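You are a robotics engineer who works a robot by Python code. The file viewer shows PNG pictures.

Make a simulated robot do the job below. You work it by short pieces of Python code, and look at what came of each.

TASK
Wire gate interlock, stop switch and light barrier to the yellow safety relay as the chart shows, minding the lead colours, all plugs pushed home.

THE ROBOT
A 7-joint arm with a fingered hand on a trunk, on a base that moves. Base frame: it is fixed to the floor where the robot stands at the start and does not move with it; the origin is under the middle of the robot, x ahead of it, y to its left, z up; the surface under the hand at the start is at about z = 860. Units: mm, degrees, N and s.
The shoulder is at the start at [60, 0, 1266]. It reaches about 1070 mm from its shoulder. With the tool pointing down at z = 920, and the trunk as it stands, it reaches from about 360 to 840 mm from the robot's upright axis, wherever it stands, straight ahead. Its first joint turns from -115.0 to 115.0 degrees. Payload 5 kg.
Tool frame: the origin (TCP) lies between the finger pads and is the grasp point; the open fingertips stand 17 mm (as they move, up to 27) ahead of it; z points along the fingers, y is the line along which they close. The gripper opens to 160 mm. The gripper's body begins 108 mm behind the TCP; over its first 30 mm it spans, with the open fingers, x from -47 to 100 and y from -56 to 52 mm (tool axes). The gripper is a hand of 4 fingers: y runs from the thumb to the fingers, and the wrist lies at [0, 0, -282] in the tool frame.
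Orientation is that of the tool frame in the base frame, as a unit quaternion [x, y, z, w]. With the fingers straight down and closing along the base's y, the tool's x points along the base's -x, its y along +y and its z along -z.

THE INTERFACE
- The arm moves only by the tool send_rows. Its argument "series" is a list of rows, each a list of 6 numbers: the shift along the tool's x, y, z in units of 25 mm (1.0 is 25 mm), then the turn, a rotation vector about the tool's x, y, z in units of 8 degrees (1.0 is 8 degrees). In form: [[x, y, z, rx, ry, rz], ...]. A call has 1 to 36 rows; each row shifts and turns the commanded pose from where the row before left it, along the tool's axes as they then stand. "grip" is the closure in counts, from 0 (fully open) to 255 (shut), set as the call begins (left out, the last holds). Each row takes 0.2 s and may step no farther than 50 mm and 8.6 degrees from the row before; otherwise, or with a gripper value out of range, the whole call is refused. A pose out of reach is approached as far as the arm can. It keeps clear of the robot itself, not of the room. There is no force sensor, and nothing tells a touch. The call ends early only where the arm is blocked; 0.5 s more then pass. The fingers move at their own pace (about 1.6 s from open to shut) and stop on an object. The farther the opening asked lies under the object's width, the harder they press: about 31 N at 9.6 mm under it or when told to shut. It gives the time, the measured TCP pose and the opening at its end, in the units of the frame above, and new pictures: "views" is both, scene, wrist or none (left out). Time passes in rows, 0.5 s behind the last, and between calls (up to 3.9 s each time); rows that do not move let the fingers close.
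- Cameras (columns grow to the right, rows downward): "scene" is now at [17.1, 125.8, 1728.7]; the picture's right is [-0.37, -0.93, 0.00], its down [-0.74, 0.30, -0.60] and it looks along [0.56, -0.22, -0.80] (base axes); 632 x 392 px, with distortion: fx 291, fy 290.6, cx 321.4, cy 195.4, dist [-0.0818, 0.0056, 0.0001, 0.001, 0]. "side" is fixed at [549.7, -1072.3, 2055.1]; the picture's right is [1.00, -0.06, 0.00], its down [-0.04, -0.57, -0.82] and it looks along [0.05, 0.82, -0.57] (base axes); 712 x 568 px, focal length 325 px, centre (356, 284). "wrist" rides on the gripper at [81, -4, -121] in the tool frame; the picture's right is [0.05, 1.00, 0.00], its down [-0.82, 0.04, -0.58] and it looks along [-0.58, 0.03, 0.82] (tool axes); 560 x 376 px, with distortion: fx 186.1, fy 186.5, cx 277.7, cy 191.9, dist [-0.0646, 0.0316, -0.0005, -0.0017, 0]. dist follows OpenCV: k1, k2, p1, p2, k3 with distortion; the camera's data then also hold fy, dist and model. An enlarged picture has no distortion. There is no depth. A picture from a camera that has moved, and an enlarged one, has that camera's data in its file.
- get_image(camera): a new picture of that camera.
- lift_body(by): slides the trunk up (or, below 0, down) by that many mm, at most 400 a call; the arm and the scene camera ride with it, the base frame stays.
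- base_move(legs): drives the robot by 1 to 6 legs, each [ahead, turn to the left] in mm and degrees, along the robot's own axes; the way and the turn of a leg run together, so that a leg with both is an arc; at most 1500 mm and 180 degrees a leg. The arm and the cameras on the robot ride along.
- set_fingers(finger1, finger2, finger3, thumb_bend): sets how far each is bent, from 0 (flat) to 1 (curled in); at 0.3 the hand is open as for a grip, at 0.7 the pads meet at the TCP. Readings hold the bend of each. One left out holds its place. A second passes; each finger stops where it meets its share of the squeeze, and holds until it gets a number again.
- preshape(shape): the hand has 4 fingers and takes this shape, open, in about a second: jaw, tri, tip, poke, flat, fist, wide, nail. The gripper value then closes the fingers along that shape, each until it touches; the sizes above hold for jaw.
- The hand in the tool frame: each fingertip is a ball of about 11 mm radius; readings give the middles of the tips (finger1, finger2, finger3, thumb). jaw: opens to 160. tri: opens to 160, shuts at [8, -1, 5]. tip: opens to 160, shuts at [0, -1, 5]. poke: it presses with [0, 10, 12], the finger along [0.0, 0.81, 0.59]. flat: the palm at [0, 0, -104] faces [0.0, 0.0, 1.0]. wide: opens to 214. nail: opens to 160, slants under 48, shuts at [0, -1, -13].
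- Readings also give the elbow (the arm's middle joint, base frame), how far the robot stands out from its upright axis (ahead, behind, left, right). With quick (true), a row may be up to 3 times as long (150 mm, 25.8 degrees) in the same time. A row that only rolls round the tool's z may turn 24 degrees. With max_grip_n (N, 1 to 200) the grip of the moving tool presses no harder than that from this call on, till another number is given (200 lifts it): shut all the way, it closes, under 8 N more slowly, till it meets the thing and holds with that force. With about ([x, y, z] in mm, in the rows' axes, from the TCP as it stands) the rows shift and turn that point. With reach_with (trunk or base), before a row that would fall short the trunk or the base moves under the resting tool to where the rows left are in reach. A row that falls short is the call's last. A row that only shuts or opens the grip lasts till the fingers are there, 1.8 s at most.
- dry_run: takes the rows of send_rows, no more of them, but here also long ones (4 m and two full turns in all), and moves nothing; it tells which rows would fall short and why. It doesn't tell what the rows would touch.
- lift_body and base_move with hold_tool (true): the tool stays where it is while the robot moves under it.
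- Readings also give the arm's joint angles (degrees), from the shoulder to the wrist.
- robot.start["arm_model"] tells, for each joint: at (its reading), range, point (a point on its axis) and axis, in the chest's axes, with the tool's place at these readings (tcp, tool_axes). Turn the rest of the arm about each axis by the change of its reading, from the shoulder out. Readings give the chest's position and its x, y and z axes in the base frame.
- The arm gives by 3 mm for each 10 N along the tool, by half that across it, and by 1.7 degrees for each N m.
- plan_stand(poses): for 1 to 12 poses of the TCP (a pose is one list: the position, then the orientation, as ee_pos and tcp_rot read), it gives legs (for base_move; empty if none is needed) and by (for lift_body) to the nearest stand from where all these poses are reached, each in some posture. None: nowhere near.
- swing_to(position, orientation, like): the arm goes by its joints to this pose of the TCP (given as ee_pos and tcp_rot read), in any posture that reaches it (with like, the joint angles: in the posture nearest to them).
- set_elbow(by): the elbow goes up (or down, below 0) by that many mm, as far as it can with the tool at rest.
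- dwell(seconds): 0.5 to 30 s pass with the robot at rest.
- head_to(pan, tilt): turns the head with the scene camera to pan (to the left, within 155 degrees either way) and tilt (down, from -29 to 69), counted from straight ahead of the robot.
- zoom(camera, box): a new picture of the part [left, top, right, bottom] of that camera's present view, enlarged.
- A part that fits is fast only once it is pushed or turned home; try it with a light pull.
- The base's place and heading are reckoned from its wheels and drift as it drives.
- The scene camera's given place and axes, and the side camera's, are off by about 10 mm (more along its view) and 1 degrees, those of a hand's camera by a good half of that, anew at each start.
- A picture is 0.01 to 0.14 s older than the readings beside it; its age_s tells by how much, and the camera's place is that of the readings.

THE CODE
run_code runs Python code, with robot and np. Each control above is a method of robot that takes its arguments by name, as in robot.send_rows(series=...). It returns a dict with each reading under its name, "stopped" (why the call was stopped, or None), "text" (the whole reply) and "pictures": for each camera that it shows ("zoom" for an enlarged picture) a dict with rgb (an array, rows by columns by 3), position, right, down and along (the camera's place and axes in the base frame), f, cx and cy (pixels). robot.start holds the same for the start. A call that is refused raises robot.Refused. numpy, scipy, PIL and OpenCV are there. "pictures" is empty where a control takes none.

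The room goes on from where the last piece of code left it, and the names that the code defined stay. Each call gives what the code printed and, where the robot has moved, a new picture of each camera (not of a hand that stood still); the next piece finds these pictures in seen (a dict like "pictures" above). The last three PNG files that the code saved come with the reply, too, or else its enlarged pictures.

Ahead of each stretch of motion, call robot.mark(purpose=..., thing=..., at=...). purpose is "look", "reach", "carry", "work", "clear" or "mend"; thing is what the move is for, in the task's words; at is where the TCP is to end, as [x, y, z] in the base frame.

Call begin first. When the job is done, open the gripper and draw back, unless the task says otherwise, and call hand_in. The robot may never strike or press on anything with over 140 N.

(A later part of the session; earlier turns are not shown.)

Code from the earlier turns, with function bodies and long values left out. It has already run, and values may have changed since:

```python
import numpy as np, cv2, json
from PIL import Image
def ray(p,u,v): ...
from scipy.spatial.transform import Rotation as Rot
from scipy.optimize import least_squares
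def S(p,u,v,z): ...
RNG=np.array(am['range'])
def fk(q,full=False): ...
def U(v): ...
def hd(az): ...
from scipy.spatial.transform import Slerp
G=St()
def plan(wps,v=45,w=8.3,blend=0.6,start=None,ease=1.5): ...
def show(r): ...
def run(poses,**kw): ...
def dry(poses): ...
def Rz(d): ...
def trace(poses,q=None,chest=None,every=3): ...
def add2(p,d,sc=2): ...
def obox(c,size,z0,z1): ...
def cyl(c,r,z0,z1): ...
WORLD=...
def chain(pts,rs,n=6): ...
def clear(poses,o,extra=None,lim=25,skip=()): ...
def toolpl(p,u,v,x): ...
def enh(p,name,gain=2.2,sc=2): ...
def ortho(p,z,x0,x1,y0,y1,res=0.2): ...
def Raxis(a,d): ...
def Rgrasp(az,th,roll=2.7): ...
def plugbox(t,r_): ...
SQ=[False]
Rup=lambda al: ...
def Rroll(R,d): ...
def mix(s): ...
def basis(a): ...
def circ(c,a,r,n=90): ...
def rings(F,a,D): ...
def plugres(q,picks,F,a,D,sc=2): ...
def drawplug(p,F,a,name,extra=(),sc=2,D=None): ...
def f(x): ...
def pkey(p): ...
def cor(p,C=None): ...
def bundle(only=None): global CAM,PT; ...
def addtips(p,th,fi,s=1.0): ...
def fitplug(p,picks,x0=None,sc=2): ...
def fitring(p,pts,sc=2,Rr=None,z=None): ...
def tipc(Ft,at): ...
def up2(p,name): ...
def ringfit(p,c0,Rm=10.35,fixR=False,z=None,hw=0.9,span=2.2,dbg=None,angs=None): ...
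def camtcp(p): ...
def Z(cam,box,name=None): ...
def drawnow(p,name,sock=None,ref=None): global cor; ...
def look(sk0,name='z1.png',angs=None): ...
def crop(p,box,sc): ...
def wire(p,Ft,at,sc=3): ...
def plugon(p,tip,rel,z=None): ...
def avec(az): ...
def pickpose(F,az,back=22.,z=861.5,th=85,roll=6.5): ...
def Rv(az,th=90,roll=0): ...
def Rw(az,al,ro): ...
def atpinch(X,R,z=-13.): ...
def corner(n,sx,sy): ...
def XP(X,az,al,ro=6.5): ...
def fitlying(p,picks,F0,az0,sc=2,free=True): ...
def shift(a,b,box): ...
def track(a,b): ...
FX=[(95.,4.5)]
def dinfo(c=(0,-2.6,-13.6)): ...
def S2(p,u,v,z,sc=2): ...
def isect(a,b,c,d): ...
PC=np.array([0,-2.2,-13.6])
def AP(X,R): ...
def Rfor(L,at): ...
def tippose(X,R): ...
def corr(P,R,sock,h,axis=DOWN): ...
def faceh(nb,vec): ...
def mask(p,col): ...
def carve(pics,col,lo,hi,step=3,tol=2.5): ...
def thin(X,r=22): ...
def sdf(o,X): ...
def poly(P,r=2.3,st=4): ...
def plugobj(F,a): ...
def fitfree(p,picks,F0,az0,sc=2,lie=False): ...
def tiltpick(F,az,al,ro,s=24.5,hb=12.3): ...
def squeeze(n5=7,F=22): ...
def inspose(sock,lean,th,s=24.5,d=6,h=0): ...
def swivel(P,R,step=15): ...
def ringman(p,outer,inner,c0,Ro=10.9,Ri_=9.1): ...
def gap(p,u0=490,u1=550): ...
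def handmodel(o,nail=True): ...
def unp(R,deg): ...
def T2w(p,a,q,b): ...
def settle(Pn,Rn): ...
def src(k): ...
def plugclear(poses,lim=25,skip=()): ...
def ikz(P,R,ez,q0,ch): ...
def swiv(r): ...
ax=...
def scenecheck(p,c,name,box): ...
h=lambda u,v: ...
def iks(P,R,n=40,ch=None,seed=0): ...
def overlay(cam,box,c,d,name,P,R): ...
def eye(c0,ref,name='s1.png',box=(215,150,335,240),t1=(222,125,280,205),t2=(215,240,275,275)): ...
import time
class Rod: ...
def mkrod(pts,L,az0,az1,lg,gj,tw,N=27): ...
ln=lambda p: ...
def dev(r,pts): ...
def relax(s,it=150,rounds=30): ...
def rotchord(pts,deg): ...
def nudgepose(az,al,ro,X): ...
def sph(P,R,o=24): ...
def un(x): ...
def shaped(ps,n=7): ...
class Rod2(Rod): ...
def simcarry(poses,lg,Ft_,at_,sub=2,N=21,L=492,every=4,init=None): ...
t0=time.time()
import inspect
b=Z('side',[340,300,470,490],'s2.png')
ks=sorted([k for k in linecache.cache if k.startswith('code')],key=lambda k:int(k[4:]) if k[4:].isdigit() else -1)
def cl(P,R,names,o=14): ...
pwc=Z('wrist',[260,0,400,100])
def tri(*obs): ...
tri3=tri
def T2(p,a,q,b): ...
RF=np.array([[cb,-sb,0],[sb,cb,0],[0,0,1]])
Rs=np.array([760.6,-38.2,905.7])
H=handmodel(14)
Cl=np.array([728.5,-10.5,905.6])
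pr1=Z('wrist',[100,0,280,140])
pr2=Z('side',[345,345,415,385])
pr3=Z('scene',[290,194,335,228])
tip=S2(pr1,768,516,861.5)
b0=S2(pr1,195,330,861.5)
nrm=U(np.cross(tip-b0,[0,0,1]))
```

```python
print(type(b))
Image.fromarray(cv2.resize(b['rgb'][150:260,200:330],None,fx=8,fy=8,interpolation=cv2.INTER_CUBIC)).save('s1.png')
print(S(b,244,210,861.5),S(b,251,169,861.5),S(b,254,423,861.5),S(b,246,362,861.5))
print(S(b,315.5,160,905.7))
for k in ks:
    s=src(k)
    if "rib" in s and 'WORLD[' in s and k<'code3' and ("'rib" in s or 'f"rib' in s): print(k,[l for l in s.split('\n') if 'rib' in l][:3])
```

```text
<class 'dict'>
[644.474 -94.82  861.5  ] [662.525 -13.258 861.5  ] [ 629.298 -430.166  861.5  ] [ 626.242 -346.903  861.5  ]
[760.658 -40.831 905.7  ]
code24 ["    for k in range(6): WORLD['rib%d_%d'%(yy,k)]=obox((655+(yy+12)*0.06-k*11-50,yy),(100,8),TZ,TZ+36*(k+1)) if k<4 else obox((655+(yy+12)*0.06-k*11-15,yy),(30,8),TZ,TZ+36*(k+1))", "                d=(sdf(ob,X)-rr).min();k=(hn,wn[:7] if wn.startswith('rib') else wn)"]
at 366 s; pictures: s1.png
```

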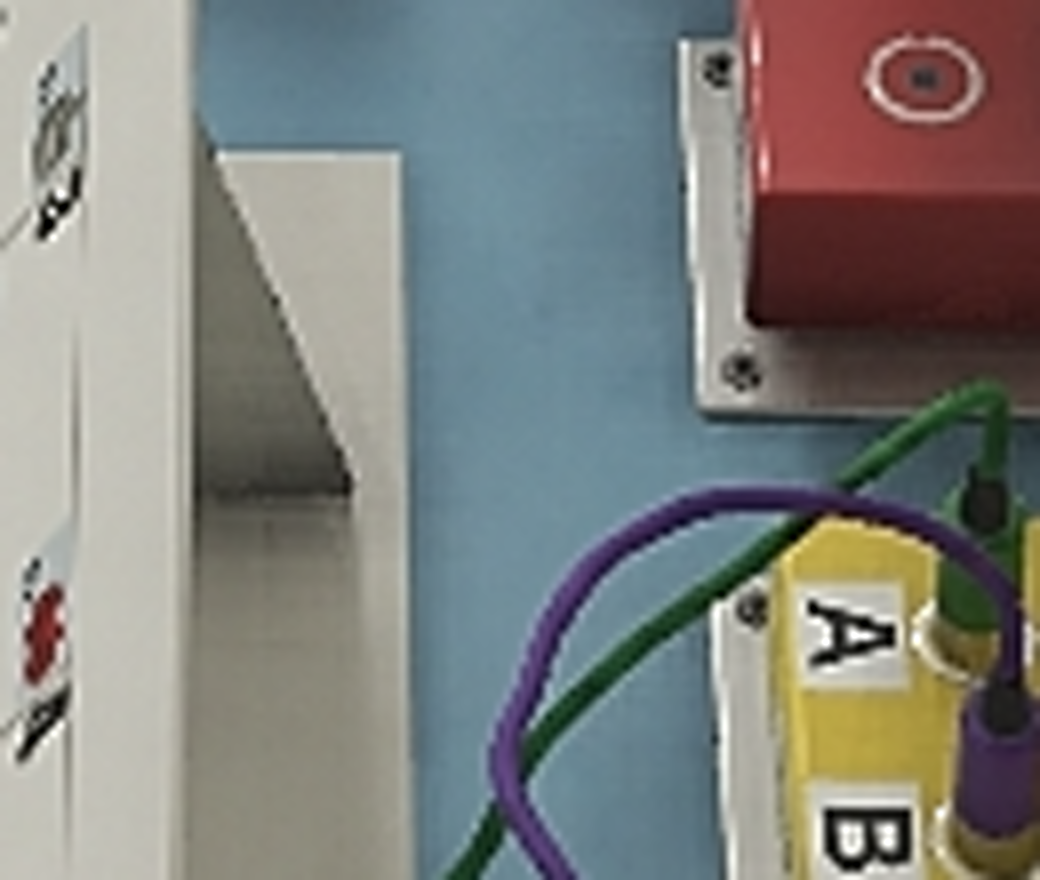

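```python
for k in [k for k in WORLD if k.startswith('rib-75')]: WORLD.pop(k)
pts=[]
for z in np.arange(861,1050,3.):
    xe=644.5-0.305*(z-861.5)
    for x in np.arange(xe-1.5,max(xe-90,467+0.65*(z-861)),-4): pts.append((x,-93-0.075*(x-644.5),z))
WORLD['ribL']=('pts',np.array(pts),2.5)
WORLD['cardbase']=('box',np.array([550.,-216,860.5]),np.array([96,209,1.2]),RF)
SQ[0]=True;Cl=np.array([728.6,-9.3,905.7])
for az in(110,116,122,128,134):
    for s,hg,FXv in((3,14.5,(95,4.5)),(1,10.5,(104,0)),(-7,9,(104,0))):
        FX[0]=FXv;print(az,s,end=' ');clear([AP(Cl+avec(az+180)*s+[0,0,hg],Rw(az,25,11))],14,lim=20,skip=('ocab',))
FX[0]=(95,4.5)
for th in(66,62,58):
    for a in(120,126,132,138):
        R_=inspose(Rs,a,th,s=23.5,d=3.5);print(th,a,end=' ');clear([R_],14,lim=24,skip=('ocab','redbox'))
print(iks(*inspose(Rs,128,61,s=23.5,d=3.5)));print(iks(*AP(Cl+[0,0,10],Rw(128,25,11))));print(iks(*pickpose(np.array([779.3,191.3,867.5]),88,back=23.5,z=857.0,th=87,roll=7.5)))
```

```text
110 3 [(('thumb', 'redbox'), (1.5, 0)), (('thumb', 'keyblock'), (8.9, 0)), (('thumb', 'key'), (9.4, 0)), (('f2', 'redbox'), (12.2, 0)), (('f1', 'ribL'), (15.7, 0))]
110 1 [(('thumb', 'redbox'), (-0.6, 0)), (('thumb', 'keyblock'), (8.4, 0)), (('thumb', 'key'), (9.9, 0)), (('f1', 'ribL'), (10.1, 0)), (('f2', 'redbox'), (12.0, 0))]
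110 -7 [(('thumb', 'redbox'), (4.8, 0)), (('f2', 'redbox'), (13.9, 0)), (('thumb', 'keyblock'), (14.3, 0)), (('f1', 'ribL'), (15.2, 0)), (('thumb', 'key'), (17.1, 0))]
116 3 [(('thumb', 'redbox'), (2.4, 0)), (('f2', 'redbox'), (11.5, 0)), (('f1', 'ribL'), (12.1, 0)), (('thumb', 'keyblock'), (14.0, 0)), (('thumb', 'key'), (15.2, 0))]
116 1 [(('thumb', 'redbox'), (0.6, 0)), (('f1', 'ribL'), (5.0, 0)), (('f2', 'redbox'), (11.2, 0)), (('thumb', 'keyblock'), (14.0, 0)), (('thumb', 'key'), (15.8, 0))]
116 -7 [(('thumb', 'redbox'), (6.0, 0)), (('f1', 'ribL'), (9.4, 0)), (('f2', 'redbox'), (13.6, 0))]
122 3 [(('thumb', 'redbox'), (3.1, 0)), (('f2', 'redbox'), (10.6, 0)), (('f1', 'ribL'), (13.5, 0)), (('thumb', 'keyblock'), (19.7, 0))]
122 1 [(('thumb', 'redbox'), (1.9, 0)), (('f1', 'ribL'), (6.4, 0)), (('f2', 'redbox'), (10.3, 0))]
122 -7 [(('f1', 'ribL'), (5.6, 0)), (('thumb', 'redbox'), (7.0, 0)), (('f2', 'redbox'), (13.3, 0))]
128 3 [(('thumb', 'redbox'), (3.7, 0)), (('f2', 'redbox'), (9.7, 0)), (('f1', 'ribL'), (19.4, 0))]
128 1 [(('thumb', 'redbox'), (3.1, 0)), (('f2', 'redbox'), (9.3, 0)), (('f1', 'ribL'), (13.7, 0))]
128 -7 [(('thumb', 'redbox'), (7.9, 0)), (('f1', 'ribL'), (8.9, 0)), (('f2', 'redbox'), (12.7, 0))]
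134 3 [(('thumb', 'redbox'), (4.2, 0)), (('f2', 'redbox'), (8.7, 0))]
134 1 [(('thumb', 'redbox'), (4.3, 0)), (('f2', 'redbox'), (8.3, 0))]
134 -7 [(('thumb', 'redbox'), (8.7, 0)), (('f2', 'redbox'), (11.9, 0)), (('f1', 'ribL'), (17.0, 0))]
66 120 [(('thumb', 'keyblock'), (3.6, 0)), (('thumb', 'key'), (17.3, 0)), (('wrist', 'motor'), (18.5, 0)), (('f3', 'table'), (23.6, 0))]
66 126 [(('thumb', 'keyblock'), (7.4, 0)), (('wrist', 'motor'), (13.8, 0)), (('thumb', 'key'), (21.6, 0)), (('f3', 'table'), (23.6, 0))]
66 132 [(('wrist', 'motor'), (9.7, 0)), (('thumb', 'keyblock'), (11.0, 0)), (('f3', 'table'), (23.6, 0))]
66 138 [(('wrist', 'motor'), (12.0, 0)), (('thumb', 'keyblock'), (14.5, 0)), (('f3', 'table'), (23.6, 0))]
62 120 [(('thumb', 'keyblock'), (3.5, 0)), (('thumb', 'key'), (17.1, 0)), (('f3', 'table'), (23.4, 0))]
62 126 [(('thumb', 'keyblock'), (7.3, 0)), (('thumb', 'key'), (21.3, 0)), (('f3', 'table'), (23.4, 0))]
62 132 [(('thumb', 'keyblock'), (10.9, 0)), (('wrist', 'motor'), (22.6, 0)), (('f3', 'table'), (23.4, 0))]
62 138 [(('thumb', 'keyblock'), (14.4, 0)), (('f3', 'table'), (23.4, 0))]
58 120 [(('thumb', 'keyblock'), (3.4, 0)), (('thumb', 'key'), (16.7, 0)), (('f3', 'table'), (23.3, 0))]
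58 126 [(('thumb', 'keyblock'), (7.2, 0)), (('thumb', 'key'), (21.0, 0)), (('f3', 'table'), (23.3, 0))]
58 132 [(('thumb', 'keyblock'), (10.7, 0)), (('f3', 'table'), (23.3, 0))]
58 138 [(('thumb', 'keyblock'), (14.3, 0)), (('f3', 'table'), (23.3, 0))]
[[-83, 88, -56, 126, 27, 9, 172], [-25, 55, 0, 126, 100, -72, 111], [-25, 55, 0, 126, -120, 72, -109], [33, 88, 56, 126, 153, 160, 172]]
[[7, 51, 0, 100, -5, 65, 110], [43, 65, 48, 100, 164, -73, 5], [7, 51, 0, 100, -150, -65, -35]]
[[-22, 53, -7, 100, 9, 41, 172], [-16, 53, 0, 100, -161, -39, 21], [3, 56, 25, 100, 164, -42, 49], [-11, 53, 7, 100, -11, 39, -172], [30, 136, 115, 100, 164, 158, 166]]
at 366 s; pictures: none, as the robot has not moved
```

```python
print(RNG.tolist());am=robot.start['arm_model'];print(am)
def fam(P,R,q0,q3s=range(-60,61,20),ch=None,free7=True):
    ch=np.array([226,-1,1265.5]) if ch is None else ch;out=[]
    lo,hi=RNG[:,0].copy(),RNG[:,1].copy()
    if free7: lo[6],hi[6]=-400,400
    for q3 in q3s:
        def f(q):
            p,r,pts=fk(q,True);return np.r_[p+ch-P,Rot.from_matrix(r.T@R).as_rotvec()*300,(q[2]-q3)]
        q=np.array(q0,float);q[2]=q3;s=least_squares(f,np.clip(q,lo+.1,hi-.1),bounds=(lo,hi))
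        if np.linalg.norm(s.fun[:6])<1: out.append(s.x.round(0).astype(int).tolist())
    return out
Ppk=pickpose(np.array([779.3,191.3,867.5]),88,back=23.5,z=857.0,th=87,roll=7.5)
print('pick');[print(x) for x in fam(*Ppk,[-11,53,7,100,-11,39,-172])]
for az,al in((112,22),(128,25)):
    print('pivot',az);[print(x) for x in fam(*AP(Cl+[0,0,10],Rw(az,al,11)),[7,51,0,100,-5,65,-250])]
print('ins');[print(x) for x in fam(*inspose(Rs,130,61,s=23.5,d=3.5),[-25,55,0,126,-120,72,-109])]
```

```text
[[-112.0, 112.0], [-18.0, 155.0], [-147.0, 147.0], [2.0, 147.0], [-164.0, 164.0], [-164.0, 164.0], [-172.0, 172.0]]
{'at': [-3.29, 20.79, -23.04, 111.96, -4.79, 57.54, -130.68], 'range': [[-112.0, 112.0], [-18.0, 155.0], [-147.0, 147.0], [2.0, 147.0], [-164.0, 164.0], [-164.0, 164.0], [-172.0, 172.0]], 'point': [[59.9, 0.0, -99.9], [59.9, 0.0, 0.1], [101.1, 2.3, 108.6], [231.9, -5.7, 348.8], [344.1, -50.8, 296.2], [527.1, -137.4, 121.8], [527.2, -137.4, 51.8]], 'axis': [[0.0, 0.0, -1.0], [-0.0574, 0.9984, 0.0], [0.3544, 0.0203, 0.9349], [0.3125, 0.9397, -0.1389], [0.6849, -0.3242, -0.6525], [0.5647, 0.6566, -0.5001], [0.0002, 0.0, -1.0]], 'slides': [False, False, False, False, False, False, False], 'tcp': [527.2, -137.4, -160.0], 'tool_axes': [[-1.0, 0.0002, -0.0002], [0.0002, 1.0, 0.0], [0.0002, 0.0, -1.0]]}
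pick
[-59, 77, -60, 100, 57, 79, -233]
[-47, 63, -40, 100, 43, 58, -219]
[-32, 55, -20, 100, 25, 45, -201]
[-16, 53, 0, 100, -1, 39, -180]
[-1, 55, 20, 100, -31, 41, -158]
[14, 63, 40, 100, -61, 50, -141]
[27, 77, 60, 100, -90, 69, -135]
pivot 112
[-36, 72, -60, 105, 41, 97, -287]
[-22, 58, -40, 105, 32, 76, -270]
[-7, 51, -20, 105, 19, 64, -255]
[9, 48, 0, 105, 2, 57, -239]
[25, 51, 20, 105, -18, 55, -222]
[41, 58, 40, 105, -42, 60, -205]
[54, 72, 60, 105, -71, 74, -192]
pivot 128
[-36, 74, -60, 100, 34, 100, -299]
[-23, 60, -40, 100, 24, 81, -281]
[-8, 53, -20, 100, 11, 70, -265]
[7, 51, 0, 100, -5, 65, -250]
[23, 53, 20, 100, -24, 64, -235]
[38, 60, 40, 100, -47, 69, -220]
[50, 74, 60, 100, -74, 83, -210]
ins
[-88, 96, -60, 127, 70, 14, -230]
[-66, 69, -40, 127, -92, 27, -90]
[-46, 58, -20, 127, -110, 52, -98]
[-25, 55, 0, 127, -123, 72, -108]
[-4, 58, 20, 127, -138, 93, -121]
[17, 69, 40, 127, -162, 120, -143]
at 366 s; pictures: none, as the robot has not moved
```

```python
R0=G.R.copy();X0=G.P+R0@PC;Lb=hd(-73)
out=[AP(X0+Lb*18+[0,0,20],unp(R0,3)),AP(X0+Lb*34+[0,0,100],unp(R0,19))]
Pn,Rq=Ppk
ccw=[XP([775,-190,1110],-54,-20,3),XP([772,-30,1090],-5,-3,5),XP([775,130,1020],50,3,7),(Pn+[0,0,70.],Rq),(Pn,Rq)]
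cw=[XP([775,-200,1130],262,-20,3),XP([775,-60,1120],215,-3,5),XP([780,60,1080],165,3,7),XP([785,150,1020],115,3,7),(Pn+[0,0,70.],Rq),(Pn,Rq)]
piv=[(Pn+[0,-20,60.],Rq),XP([750,50,965],110,15,9),AP(Cl+[0,0,45],Rw(130,23,11)),AP(Cl+[0,0,10],Rw(130,25,11)),AP(Cl+[0,0,60],Rw(130,25,11))]
Pi,Ri_=inspose(Rs,132,60,s=23.5,d=3.5)
ins=[XP([735,-15,985],130,0,7),XP([745,-25,985],130,-20,4),XP([750,-30,985],130,-40,2),(Pi+[0,0,40],Ri_),(Pi,Ri_)]
for nm,seq in(('ccw pick',out+ccw),('ccw pick ins',out+ccw+[(Pn+[0,-20,60.],Rq),XP([765,50,985],105,-15,5)]+ins[1:]),('ccw all',out+ccw+piv+ins),('cw pick',out+cw),('cw piv',out+cw+piv),('cw all',out+cw+piv+ins)):
    print('==',nm);dry(seq)
```

```text
== ccw pick
7 every row is in reach
fingertips at the last pose, as now bent (base frame): [[680.0, 142.0, 863.0], [765.0, 168.0, 869.0], [684.0, 202.0, 865.0], [796.0, 167.0, 868.0]]
== ccw pick ins
13 every row is in reach
fingertips at the last pose, as now bent (base frame): [[701.0, -119.0, 945.0], [747.0, -45.0, 927.0], [684.0, -96.0, 893.0], [770.0, -24.0, 928.0]]
== ccw all
17 would fall short: row 9, 10, 11, 12, 13, 14 (row 9: joint 7 at its end (1 is at the shoulder); short by 10.0 mm and 3.0 degrees; another posture of the arm reaches the last pose; with reach_with the robot looks for a place from which the rows are in reach)
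fingertips at the last pose, as now bent (base frame): [[701.0, -119.0, 945.0], [747.0, -45.0, 927.0], [684.0, -96.0, 893.0], [770.0, -24.0, 929.0]]
== cw pick
8 every row is in reach
fingertips at the last pose, as now bent (base frame): [[680.0, 142.0, 863.0], [765.0, 168.0, 869.0], [683.0, 202.0, 865.0], [796.0, 167.0, 868.0]]
== cw piv
13 every row is in reach
fingertips at the last pose, as now bent (base frame): [[663.0, -89.0, 955.0], [716.0, -19.0, 966.0], [633.0, -43.0, 979.0], [741.0, 0.0, 962.0]]
== cw all
18 every row is in reach
fingertips at the last pose, as now bent (base frame): [[701.0, -119.0, 945.0], [747.0, -45.0, 927.0], [683.0, -96.0, 893.0], [770.0, -24.0, 929.0]]
at 366 s; pictures: scene, wrist, side
```

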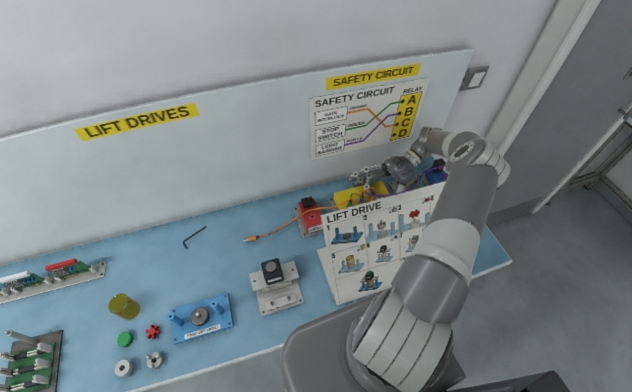

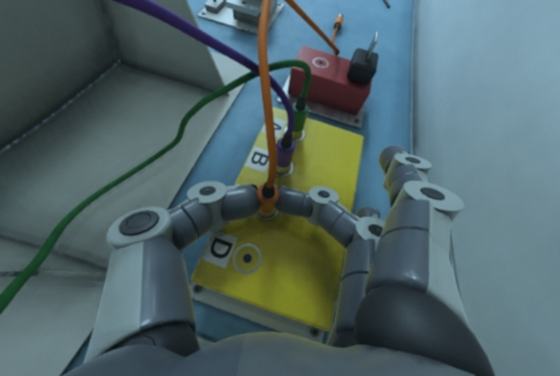

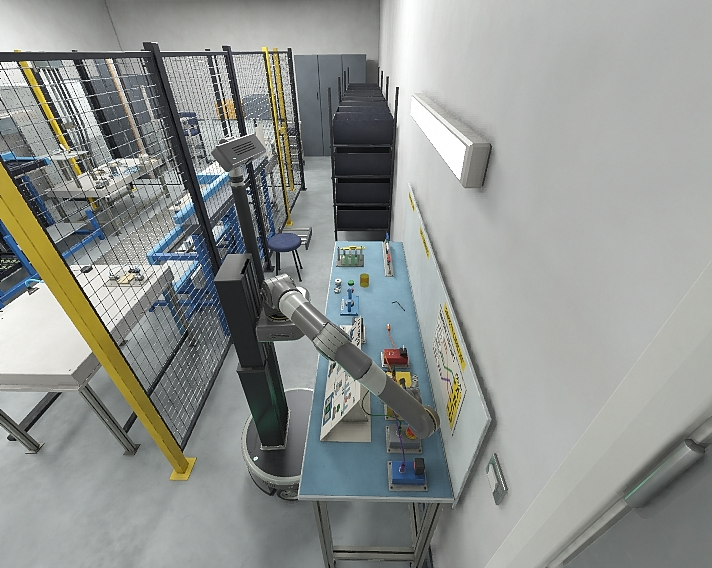

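```python
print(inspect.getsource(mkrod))
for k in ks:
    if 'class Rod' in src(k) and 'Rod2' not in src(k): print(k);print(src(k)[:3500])
print('ins cw');[print(x) for x in fam(Pi,Ri_,[-88,96,-60,127,70,14,130],q3s=range(-70,-20,5),free7=False)]
print('ins flipped');[print(x) for x in fam(Pi,Ri_,[-25,55,0,126,100,-72,111],q3s=range(-60,21,20),free7=False)]
```

```text
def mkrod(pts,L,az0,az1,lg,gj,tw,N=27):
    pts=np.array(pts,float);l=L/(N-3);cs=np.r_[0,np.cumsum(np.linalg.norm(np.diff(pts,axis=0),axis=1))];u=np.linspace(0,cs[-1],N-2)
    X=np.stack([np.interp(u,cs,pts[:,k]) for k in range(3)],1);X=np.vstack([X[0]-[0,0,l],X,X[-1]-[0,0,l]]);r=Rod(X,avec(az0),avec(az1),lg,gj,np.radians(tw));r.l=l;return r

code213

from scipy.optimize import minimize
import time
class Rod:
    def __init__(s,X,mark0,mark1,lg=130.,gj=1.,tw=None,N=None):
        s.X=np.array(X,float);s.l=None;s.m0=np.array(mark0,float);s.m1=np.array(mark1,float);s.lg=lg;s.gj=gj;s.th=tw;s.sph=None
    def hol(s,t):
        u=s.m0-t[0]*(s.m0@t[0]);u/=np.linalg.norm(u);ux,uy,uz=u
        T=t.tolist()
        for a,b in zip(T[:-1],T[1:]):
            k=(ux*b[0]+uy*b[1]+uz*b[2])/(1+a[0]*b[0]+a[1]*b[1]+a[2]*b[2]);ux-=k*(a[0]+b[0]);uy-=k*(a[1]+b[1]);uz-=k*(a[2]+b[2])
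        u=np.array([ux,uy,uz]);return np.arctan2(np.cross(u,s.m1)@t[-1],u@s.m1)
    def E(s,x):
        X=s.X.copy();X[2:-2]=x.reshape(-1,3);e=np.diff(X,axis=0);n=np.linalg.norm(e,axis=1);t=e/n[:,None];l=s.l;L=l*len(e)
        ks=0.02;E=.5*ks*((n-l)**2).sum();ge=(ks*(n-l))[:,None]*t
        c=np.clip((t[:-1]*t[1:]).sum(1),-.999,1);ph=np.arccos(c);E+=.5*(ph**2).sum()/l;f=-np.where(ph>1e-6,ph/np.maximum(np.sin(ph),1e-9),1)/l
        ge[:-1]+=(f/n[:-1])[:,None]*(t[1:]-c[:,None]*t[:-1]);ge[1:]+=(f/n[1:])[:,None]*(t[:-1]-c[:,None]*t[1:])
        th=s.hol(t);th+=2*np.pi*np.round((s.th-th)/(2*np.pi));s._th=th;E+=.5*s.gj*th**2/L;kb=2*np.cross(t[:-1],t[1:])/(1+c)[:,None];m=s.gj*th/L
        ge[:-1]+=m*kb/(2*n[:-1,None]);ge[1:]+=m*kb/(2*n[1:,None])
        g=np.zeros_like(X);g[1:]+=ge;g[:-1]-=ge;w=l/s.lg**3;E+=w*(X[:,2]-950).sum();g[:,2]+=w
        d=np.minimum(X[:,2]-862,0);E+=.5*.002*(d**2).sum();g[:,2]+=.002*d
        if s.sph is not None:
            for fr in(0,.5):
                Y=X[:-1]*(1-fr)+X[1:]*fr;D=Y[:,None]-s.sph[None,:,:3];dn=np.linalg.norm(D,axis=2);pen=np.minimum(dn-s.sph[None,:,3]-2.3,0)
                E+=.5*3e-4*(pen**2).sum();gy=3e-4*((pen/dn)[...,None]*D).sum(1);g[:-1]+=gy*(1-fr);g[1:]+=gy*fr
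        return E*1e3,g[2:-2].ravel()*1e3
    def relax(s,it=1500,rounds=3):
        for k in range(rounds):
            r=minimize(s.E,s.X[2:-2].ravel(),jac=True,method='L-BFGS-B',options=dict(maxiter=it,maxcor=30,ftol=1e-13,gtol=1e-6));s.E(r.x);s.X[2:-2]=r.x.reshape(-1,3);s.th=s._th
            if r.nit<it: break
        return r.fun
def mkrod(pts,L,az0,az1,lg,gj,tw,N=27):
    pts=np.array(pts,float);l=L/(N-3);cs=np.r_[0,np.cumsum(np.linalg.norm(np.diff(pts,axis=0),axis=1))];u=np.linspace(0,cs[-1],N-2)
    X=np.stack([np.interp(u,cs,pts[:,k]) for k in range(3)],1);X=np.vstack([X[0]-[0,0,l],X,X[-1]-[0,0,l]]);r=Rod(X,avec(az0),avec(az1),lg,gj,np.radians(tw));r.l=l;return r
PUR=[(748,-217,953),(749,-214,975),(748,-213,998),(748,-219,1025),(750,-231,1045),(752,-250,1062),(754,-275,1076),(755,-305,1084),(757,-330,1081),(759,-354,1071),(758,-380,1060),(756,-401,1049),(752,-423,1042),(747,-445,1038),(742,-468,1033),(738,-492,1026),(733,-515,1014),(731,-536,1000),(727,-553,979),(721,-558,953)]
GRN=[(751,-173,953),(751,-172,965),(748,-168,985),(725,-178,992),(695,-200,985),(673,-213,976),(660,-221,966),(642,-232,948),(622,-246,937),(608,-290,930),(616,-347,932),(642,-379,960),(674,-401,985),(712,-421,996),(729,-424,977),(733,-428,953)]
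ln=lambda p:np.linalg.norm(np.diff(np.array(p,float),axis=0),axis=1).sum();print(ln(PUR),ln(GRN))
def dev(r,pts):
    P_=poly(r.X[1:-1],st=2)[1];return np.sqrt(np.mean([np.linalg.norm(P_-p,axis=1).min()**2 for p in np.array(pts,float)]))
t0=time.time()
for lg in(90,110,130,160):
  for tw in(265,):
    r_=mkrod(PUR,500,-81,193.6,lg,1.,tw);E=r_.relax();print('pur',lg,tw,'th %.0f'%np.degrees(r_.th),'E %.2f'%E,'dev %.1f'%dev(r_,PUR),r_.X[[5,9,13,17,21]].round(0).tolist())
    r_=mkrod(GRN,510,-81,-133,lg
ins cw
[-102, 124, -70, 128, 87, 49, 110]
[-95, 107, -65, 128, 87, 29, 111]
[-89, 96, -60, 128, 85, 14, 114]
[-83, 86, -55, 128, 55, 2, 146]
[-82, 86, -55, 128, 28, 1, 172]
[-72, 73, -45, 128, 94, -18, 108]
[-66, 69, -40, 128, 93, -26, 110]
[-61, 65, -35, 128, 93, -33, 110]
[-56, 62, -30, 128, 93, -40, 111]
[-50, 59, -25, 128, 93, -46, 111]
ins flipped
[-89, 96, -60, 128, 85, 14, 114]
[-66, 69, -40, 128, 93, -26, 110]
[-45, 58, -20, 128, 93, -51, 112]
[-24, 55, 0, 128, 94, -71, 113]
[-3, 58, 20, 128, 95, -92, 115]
at 366 s; pictures: none, as the robot has not moved
```

```python
GS2=np.vstack([np.c_[WORLD['gcab'][1][::2][:22],np.full(22,3.)],np.c_[WORLD['pcab'][1][::2][:26],np.full(26,3.)],[[814,-33,916,16],[814,-50,916,16],[813.5,-38,940,7],[813.5,-49,940,7]]])
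OI=[(744,-261,953),(744,-258,970),(742,-244,984),(733,-212,995),(724,-175,997),(720,-135,990),(724,-100,977),(739,-81,963),(753,-68,950),(775,-35,925),(780,-15,910),(782,16,892),(780,50,878),(777,96,865),(777,145,867)]
print(ln(OI))
def sim2(poses,fa,lg=121,tw0=0,init=OI,L=492,N=23,sub=2,every=3):
    r=mkrod(init,L,0,0,lg,.8,0,N=N);r.__class__=Rod2;r.sph=GS2;out=[];seq=[(poses[0],fa[0])]
    for i,((P0,R0),(P1,R1)) in enumerate(zip(poses[:-1],poses[1:])):
        sl=Slerp([0,1],Rot.from_matrix([R0,R1]));seq+=[((P0+(P1-P0)*t,sl(t).as_matrix()),fa[i+1]) for t in np.arange(1,sub+1)/sub]
    for i,((P,R),(F_,a_)) in enumerate(seq):
        a=R@a_;e=P+R@F_-a*47;dl=e-r.X[-2];r.X[2:-2]+=np.linspace(0,1,N-2)[1:-1,None]**2*dl;r.X[-2]=e;r.X[-1]=e+a*r.l;m=R[:,1];r.m1=U(m-a*(m@a))
        if i==0:
            t=np.diff(r.X,axis=0);t/=np.linalg.norm(t,axis=1)[:,None];th=r.hol(t);r.m0=Rz(np.degrees(th)-tw0)@r.m0;r.th=r.hol(t)
        r.relax(it=70,rounds=2 if 0<i<len(seq)-1 else 15)
        if i%sub==0: out.append(r.X[1:-1].copy())
    return out,np.degrees(r.th)
def FA(th,s=23.5,d=4):
    a=np.array([-np.sin(np.radians(th)),0,np.cos(np.radians(th))]);n=np.array([a[2],0,-a[0]]);return np.array([0,-1.5,-13.3])+a*s+n*d,a
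def mk(xm):
    A=[(Pn,Rq)]+plan([(Pn+[0,-12,35.],Rq),XP([xm,85,950],108,12,9),XP([(xm+728)/2,20,965],125,20,11),AP(Cl+[0,0,42],Rw(132,23,11)),AP(Cl+[0,0,10],Rw(132,25,11))],v=28,start=(Pn,Rq))
    B=plan([AP(Cl+[0,0,55],Rw(132,22,11)),XP([738,-18,985],132,-5,7),XP([752,-32,985],132,-40,2),(Pi+[0,0,35],Ri_),(Pi,Ri_)],v=20,start=A[-1])
    return A,B
import matplotlib;matplotlib.use('Agg');import matplotlib.pyplot as plt
fig,ax=plt.subplots(2,3,figsize=(15,9));t0=time.time()
for j,(xm,tw) in enumerate(((765,0),(800,0),(800,-90))):
    A,B=mk(xm);o,th=sim2(A+B,[FA(87)]*(len(A)-1)+[FA(60)]*(len(B)+1),tw0=tw)
    for i,col in((0,'k'),(len(A)//2,'y'),(len(A)-1,'r'),(len(A)+len(B)//2,'g'),(-1,'b')):
        ax[0,j].plot(-o[i][:,1],o[i][:,0],col);ax[1,j].plot(-o[i][:,1],o[i][:,2],col)
    ax[0,j].plot(-GS2[:,1],GS2[:,0],'c.');ax[1,j].plot(-GS2[:,1],GS2[:,2],'c.');ax[0,j].axis('equal');ax[1,j].axis('equal');ax[0,j].set_title(str((xm,tw,int(th))))
plt.tight_layout();plt.savefig('s1.png',dpi=80);plt.close();print(time.time()-t0)
```

```text
481.77614220394184
Traceback (most recent call last):
  File "code306", line 21, in <module>
    import matplotlib;matplotlib.use('Agg');import matplotlib.pyplot as plt
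    ^^^^^^^^^^^^^^^^^
ModuleNotFoundError: No module named 'matplotlib'
at 366 s; pictures: none, as the robot has not moved
```

```python
def panel(curves,title='',extra=None):
    im=np.full((900,520,3),255,np.uint8);f=lambda X:np.c_[(200-X[:,1]),(940-X[:,0])*1.0].astype(np.int32);g=lambda X:np.c_[(200-X[:,1]),(880-(X[:,2]-850)*1.0)].astype(np.int32)
    for bx in(((728,-9),(838,-15),(835,-70),(726,-64)),((716,-143),(826,-150),(815,-336),(705,-330)),((621,-12),(599,-300),(600,-300),(622,-12))):
        cv2.polylines(im,[f(np.array([[x,y,0] for x,y in bx],float))],True,(150,150,150),1)
    cv2.line(im,(0,int(880-56)),(520,int(880-56)),(150,150,150));cv2.line(im,(0,870),(520,870),(150,150,150))
    for p in GS2:
        for F_ in(f,g): cv2.circle(im,tuple(int(v) for v in F_(p[None])[0]),int(p[3]),(0,200,200),1)
    for X,col in curves:
        for F_ in(f,g): cv2.polylines(im,[F_(X)],False,col,2)
    if extra is not None:
        for p in extra:
            for F_ in(f,g): cv2.circle(im,tuple(int(v) for v in F_(p[None])[0]),int(p[3]),(200,0,200),1)
    cv2.putText(im,title,(5,20),0,.6,(0,0,0));return im
def hs(P,R):
    H=handmodel(14);return np.array([np.r_[P+R@c,r_] for k in('f1','f2','f3','thumb','cam') for c,r_ in H[k][::2]])
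ims=[];t0=time.time();RES={}
for j,(xm,tw) in enumerate(((765,0),(800,0),(800,-90))):
    A,B=mk(xm);o,th=sim2(A+B,[FA(87)]*(len(A)-1)+[FA(60)]*(len(B)+1),tw0=tw);RES[j]=o
    ims.append(panel([(o[i],col) for i,col in((0,(0,0,0)),(len(A)//2,(220,200,0)),(len(A)-1,(255,0,0)),(len(A)+len(B)//2,(0,180,0)),(-1,(0,0,255)))],str((xm,tw,int(th))),hs(*A[-1]) if j==0 else hs(*B[-1]) if j==1 else None))
Image.fromarray(np.hstack(ims)).save('s1.png');print(time.time()-t0)
```

```text
48.686808586120605
at 366 s; pictures: s1.png
```

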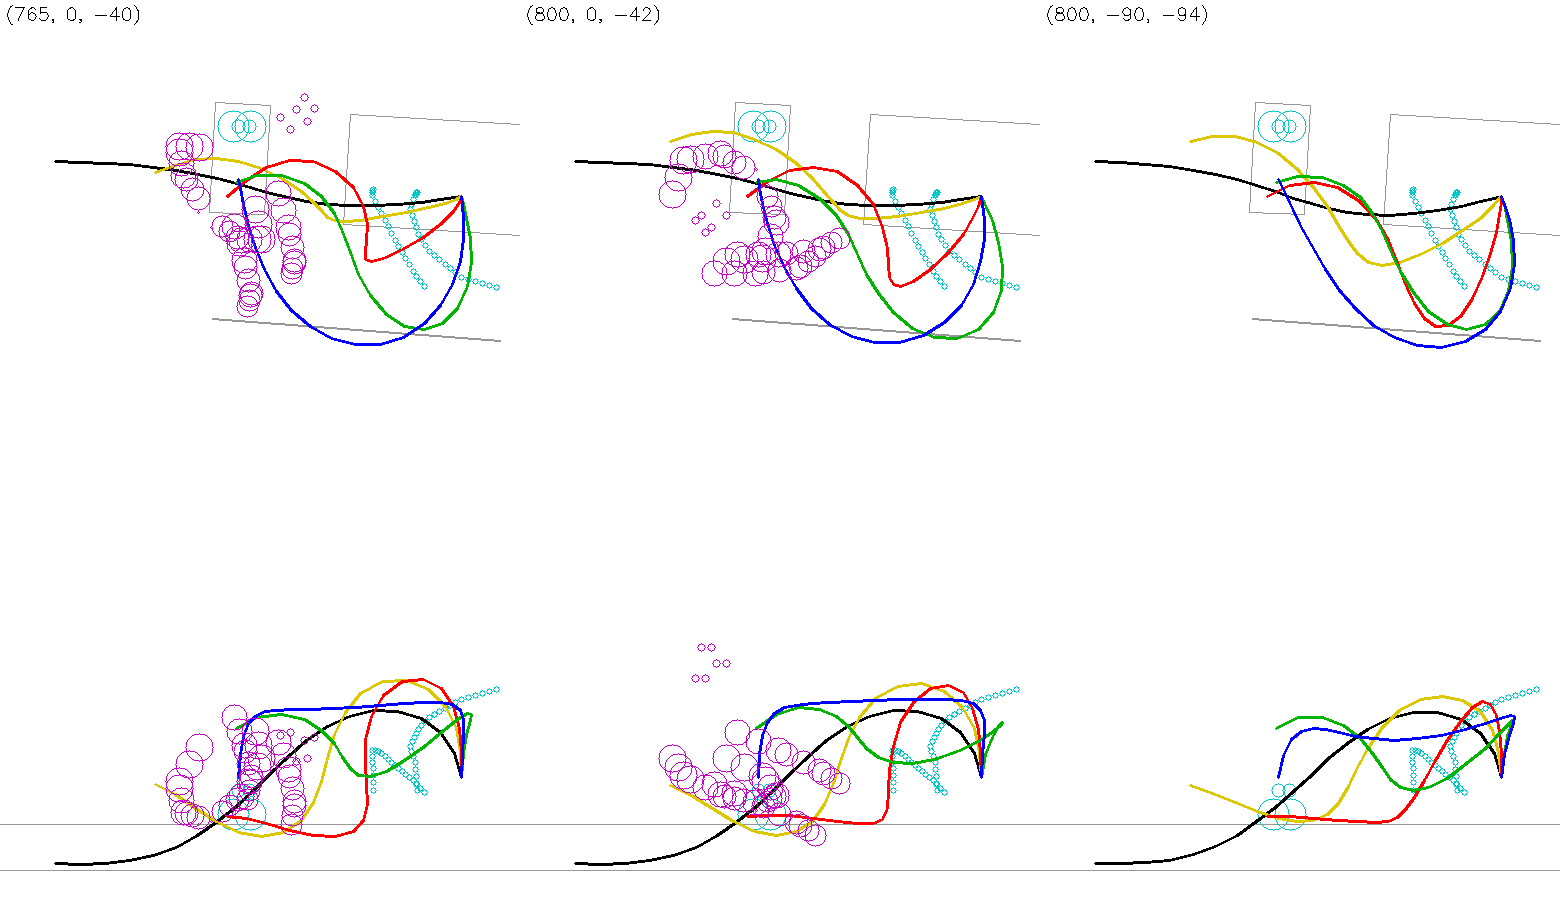

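```python
psx=Z('scene',[340,145,460,215]);pwx=Z('wrist',[0,0,330,230]);pdx=Z('side',[355,360,425,470])
X=carve([pdx,psx],'purple',(600,-570,930),(790,-170,1120),step=3,tol=1.2);print(thin(X[np.argsort(X[:,1])],22).round(0).tolist())
X=carve([pwx,psx],'purple',(600,-570,930),(790,-170,1120),step=3,tol=1.5);print(thin(X[np.argsort(X[:,1])],22).round(0).tolist())
up2(psx,'s1.png')
SQ[0]=False
Pn,Rq=pickpose(np.array([779.3,191.3,867.5]),87.5,back=23.5,z=857.0,th=87,roll=8.5)
Pr=G.P+[0.2,0,-1.5];R0=G.R.copy();X0=Pr+R0@PC;Lb=hd(-73);dP=np.array([-1.7,-0.5,-2.4])
W25=[AP(X0+Lb*18+[0,0,20],unp(R0,3)),AP(X0+Lb*32+[10,0,95],unp(R0,20)),XP([785,-235,1115],268,-20,3),XP([792,-110,1110],228,-4,5),XP([798,20,1085],182,3,7),XP([800,130,1020],128,3,8),(Pn+[14,0,78.],Rq),(Pn+[8,0,25.],Rq)]
p25=plan(W25,v=44,w=8.3,blend=0.6,ease=2.5,start=(Pr,R0));print(len(p25))
clear([(P+dP,R) for P,R in p25[:9]],24,lim=22);clear(p25[9:],24,lim=30);q=trace(p25,every=3);dry([(Pr,R0)]+p25[:35])
```

```text
[[758.0, -561.0, 948.0], [723.0, -555.0, 934.0], [726.0, -549.0, 945.0], [762.0, -549.0, 936.0], [720.0, -514.0, 1003.0], [717.0, -498.0, 1011.0], [716.0, -480.0, 1011.0], [713.0, -470.0, 1020.0], [715.0, -456.0, 1015.0], [713.0, -444.0, 1021.0], [714.0, -428.0, 1013.0], [724.0, -424.0, 953.0], [707.0, -422.0, 1029.0], [718.0, -420.0, 988.0], [727.0, -416.0, 935.0], [709.0, -412.0, 1015.0], [720.0, -414.0, 962.0], [724.0, -407.0, 940.0], [719.0, -355.0, 933.0], [749.0, -220.0, 955.0], [704.0, -219.0, 1004.0], [721.0, -212.0, 991.0], [739.0, -210.0, 974.0], [747.0, -211.0, 932.0], [717.0, -194.0, 970.0]]
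[[688.0, -233.0, 1015.0], [748.0, -226.0, 954.0], [703.0, -221.0, 1003.0], [747.0, -214.0, 937.0], [740.0, -212.0, 972.0], [719.0, -214.0, 992.0], [722.0, -196.0, 974.0], [742.0, -203.0, 952.0], [708.0, -189.0, 976.0]]
32
[(('f1', 'chart'), (-4.3, 8)), (('f1', 'wall'), (-3.5, 8)), (('f3', 'chart'), (-1.1, 6)), (('f3', 'wall'), (-0.2, 6)), (('thumb', 'plugC'), (4.8, 0)), (('f2', 'plugC'), (5.0, 0)), (('thumb', 'ocab'), (10.1, 0)), (('f2', 'ocab'), (10.3, 0)), (('palm', 'gcab'), (11.6, 0)), (('block', 'estop'), (13.0, 0)), (('thumb', 'relay'), (15.5, 0)), (('f2', 'relay'), (17.2, 0)), (('palm', 'pcab'), (20.2, 1))]
[(('f1', 'chart'), (-4.4, 0)), (('f1', 'wall'), (-3.6, 0)), (('f1', 'motor'), (13.8, 22)), (('f1', 'flange'), (14.6, 22)), (('f3', 'flange'), (15.6, 22)), (('f3', 'chart'), (17.6, 0)), (('f3', 'wall'), (18.4, 0)), (('thumb', 'table'), (20.0, 22)), (('cam', 'wall'), (22.3, 10)), (('f2', 'ocab'), (22.5, 22)), (('f2', 'table'), (24.4, 22)), (('f3', 'motor'), (25.2, 19)), (('f1', 'roomwall'), (26.4, 0)), (('thumb', 'ocab'), (26.7, 22))]
0 [ 746. -257.  928.] [ 59.  81.  32.  55. -38. 116. -92.] e0.0 elb [ 506. -320. 1293.] card 96
3 [ 765. -278. 1018.] [ 63.  61.  37.  73. -35.  96. -73.] e0.0 elb [ 471. -304. 1424.] card 180
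6 [ 786. -225. 1098.] [ 65.  40.  44.  95. -28.  70. -38.] e0.0 elb [ 426. -235. 1543.] card 180
9 [ 791. -160. 1099.] [ 61.  31.  48. 108. -32.  55.   4.] e0.0 elb [ 420. -181. 1583.] card 178
12 [ 795.  -94. 1094.] [ 51.  29.  50. 112. -47.  54.  50.] e0.0 elb [ 442. -145. 1591.] card 177
15 [ 796.  -28. 1081.] [ 40.  33.  51. 110. -56.  63.  85.] e0.0 elb [ 484. -129. 1575.] card 177
18 [ 797.   32. 1063.] [ 31.  39.  51. 105. -61.  72. 113.] e0.0 elb [ 529. -113. 1548.] card 188
21 [ 797.   82. 1035.] [ 26.  45.  50. 101. -62.  73. 141.] e0.0 elb [ 563. -100. 1520.] card 211
24 [ 797.  129. 1004.] [ 21.  50.  49.  99. -61.  72. 168.] e0.0 elb [ 590.  -85. 1493.] card 240
27 [793. 154. 962.] [ -7.  43.  10.  98. -20.  55. 172.] e0.0 elb [ 577.   44. 1520.] card 254
30 [785. 168. 890.] [-22.  50.  -8.  98.   6.  47. 172.] e0.0 elb [ 588.  115. 1482.] card 252
31 [784. 168. 882.] [-22.  51.  -8.  98.   7.  46. 172.] e0.0 elb [ 591.  116. 1477.] card 249
33 every row is in reach
fingertips at the last pose, as now bent (base frame): [[687.0, 142.0, 889.0], [772.0, 168.0, 894.0], [691.0, 202.0, 891.0], [803.0, 166.0, 892.0]]
at 366 s; pictures: scene, wrist, side, s1.png
```

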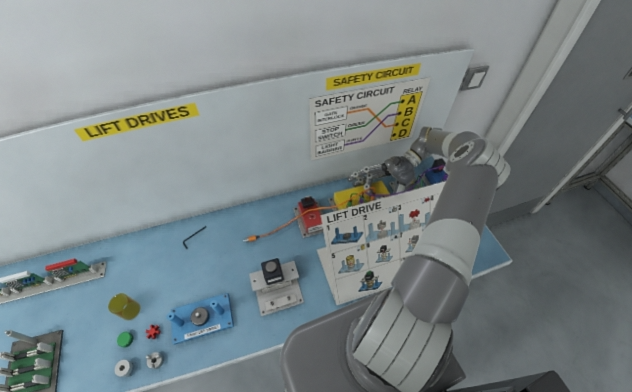

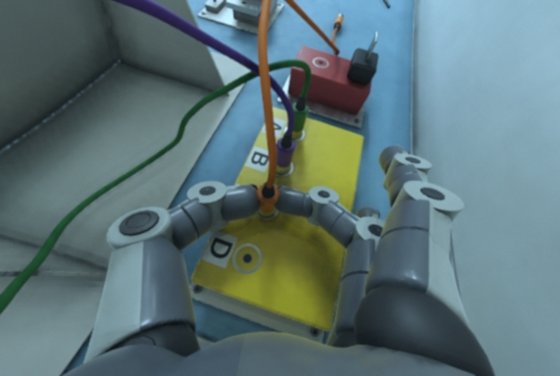

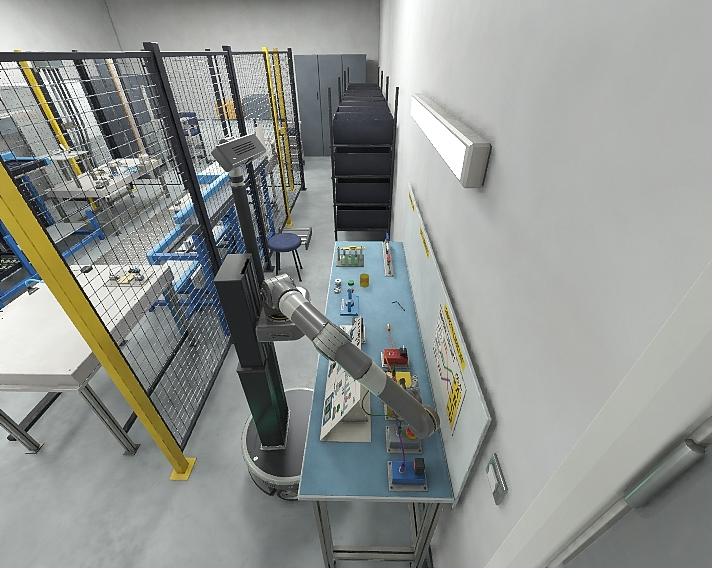

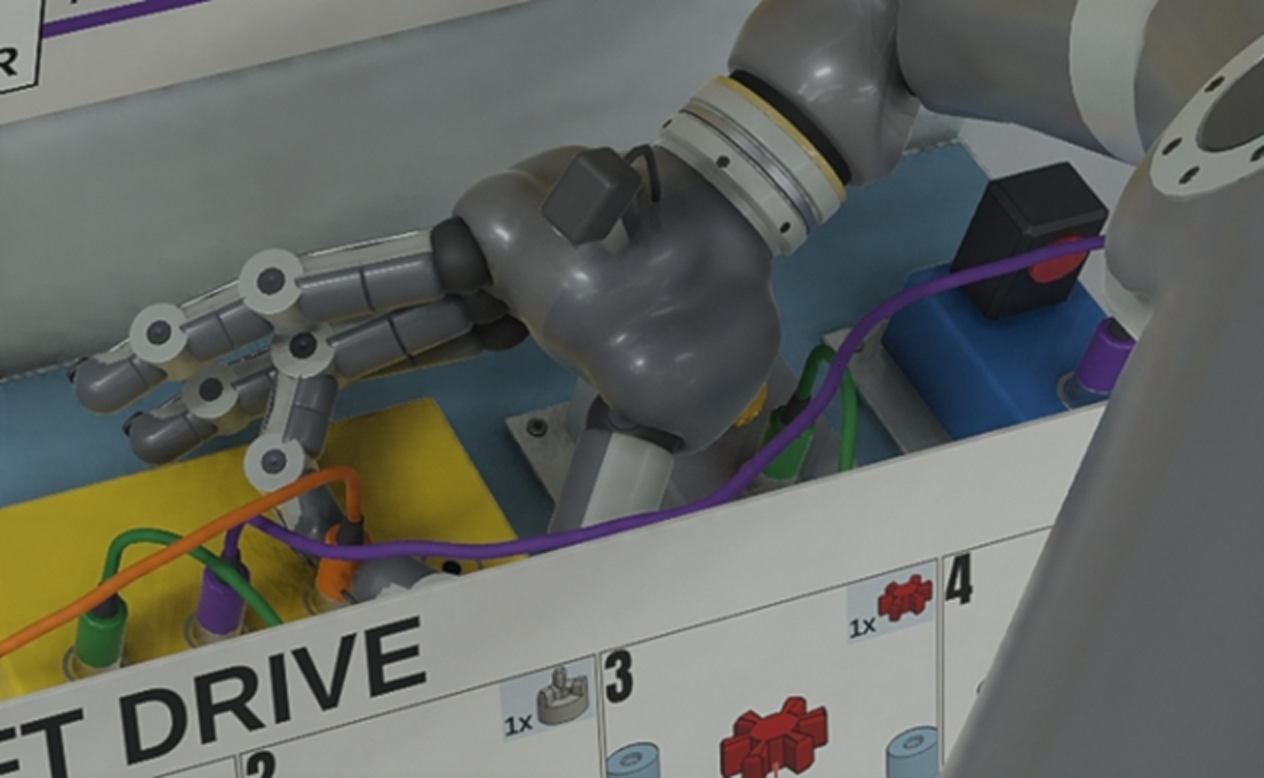

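```python
W25=[AP(X0+Lb*18+[0,0,20],unp(R0,3)),AP(X0+Lb*32+[4,0,95],unp(R0,20)),XP([759,-240,1120],266,-20,3),XP([764,-110,1112],226,-4,5),XP([782,20,1085],180,3,7),XP([796,130,1020],127,3,8),(Pn+[14,0,78.],Rq),(Pn+[8,0,25.],Rq)]
p25=plan(W25,v=44,w=8.3,blend=0.6,ease=2.5,start=(Pr,R0));print(len(p25))
clear([(P+dP,R) for P,R in p25[:9]],24,lim=25);clear(p25[9:],24,lim=30)
def mincl(poses,names,o=24): return min(min(cl(P,R,names,o).values()) for P,R in poses)
m=mincl(p25,['wall','chart','pcab','card']);print(m)
if m>16:
    robot.mark(purpose='clear',thing='orange plug in relay socket C',at=[float(a) for a in W25[1][0]])
    r=run([(Pr,R0)]*3,grip=217,max_grip_n=200)
    if r['gripper_width']<19: r=robot.send_rows(series=[[0]*6],grip=217);G.last=r;show(r)
    if r['gripper_width']>19:
        robot.mark(purpose='reach',thing='other orange plug',at=[float(a) for a in Pn])
        r=run(p25);swiv(r)
        pw2=Z('wrist',[215,140,335,230]);up2(pw2,'s1.png');print(pw2['tcp'][0])
        pd=Z('side',[350,310,450,490],'s2.png')
        pg=Z('side',[383,366,407,400],'s3.png')
```

```text
31
[(('f2', 'plugC'), (4.9, 0)), (('thumb', 'plugC'), (4.9, 0)), (('thumb', 'ocab'), (10.1, 0)), (('f2', 'ocab'), (10.2, 0)), (('palm', 'gcab'), (11.6, 0)), (('block', 'estop'), (13.2, 0)), (('thumb', 'relay'), (15.7, 0)), (('f2', 'relay'), (17.5, 0)), (('palm', 'pcab'), (19.4, 1)), (('f3', 'chart'), (19.6, 4)), (('f3', 'wall'), (20.5, 4)), (('f1', 'chart'), (21.9, 7)), (('thumb', 'pcab'), (22.1, 2)), (('f1', 'wall'), (22.7, 7))]
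[(('f1', 'motor'), (13.8, 21)), (('f1', 'flange'), (14.6, 21)), (('f3', 'flange'), (15.6, 21)), (('thumb', 'table'), (20.0, 21)), (('f2', 'ocab'), (22.5, 21)), (('f1', 'chart'), (23.8, 0)), (('f3', 'motor'), (24.4, 18)), (('f2', 'table'), (24.4, 21)), (('f1', 'wall'), (24.6, 0)), (('thumb', 'ocab'), (26.7, 21))]
17.97679648571699
t 367.4 stopped None P [ 744.  -251.9  921.2] err [-0.603 -0.246 -0.4  ] rot err [0.15, 0.06, -0.28] w 22.9 bend [0.11, 0.69, 0.1, 0.54] 
 tips [[30.4, 113.2, -5.7], [-0.3, 22.9, -12.7], [-30.3, 113.9, -5.7], [-0.6, -25.1, -14.6]] q [58.5, 82.3, 32.2, 54.6, -38.2, 117.0, -92.3] elb [505.7, -320.7, 1282.9] chest [226.2, -0.8, 1265.6]
t 374.0 stopped None P [784.4 167.  880.7] err [ 0.275 -1.335 -1.3  ] rot err [0.14, 0.25, -0.13] w 24.5 bend [0.03, 0.7, 0.01, 0.54] 
 tips [[30.3, 122.2, -12.1], [-0.1, 22.1, -12.0], [-29.7, 125.6, -15.4], [-0.5, -24.8, -13.9]] q [-29.0, 52.8, -17.5, 98.1, 17.5, 49.0, 162.7] elb [581.1, 151.6, 1472.0] chest [227.0, 0.0, 1264.9]
elbow [581.1, 151.6, 1472.0] forearm axis-card 252 (radius 45)
[784.383 167.108 879.981]
at 374 s; pictures: scene, wrist, side, s1.png, s2.png, s3.png
```

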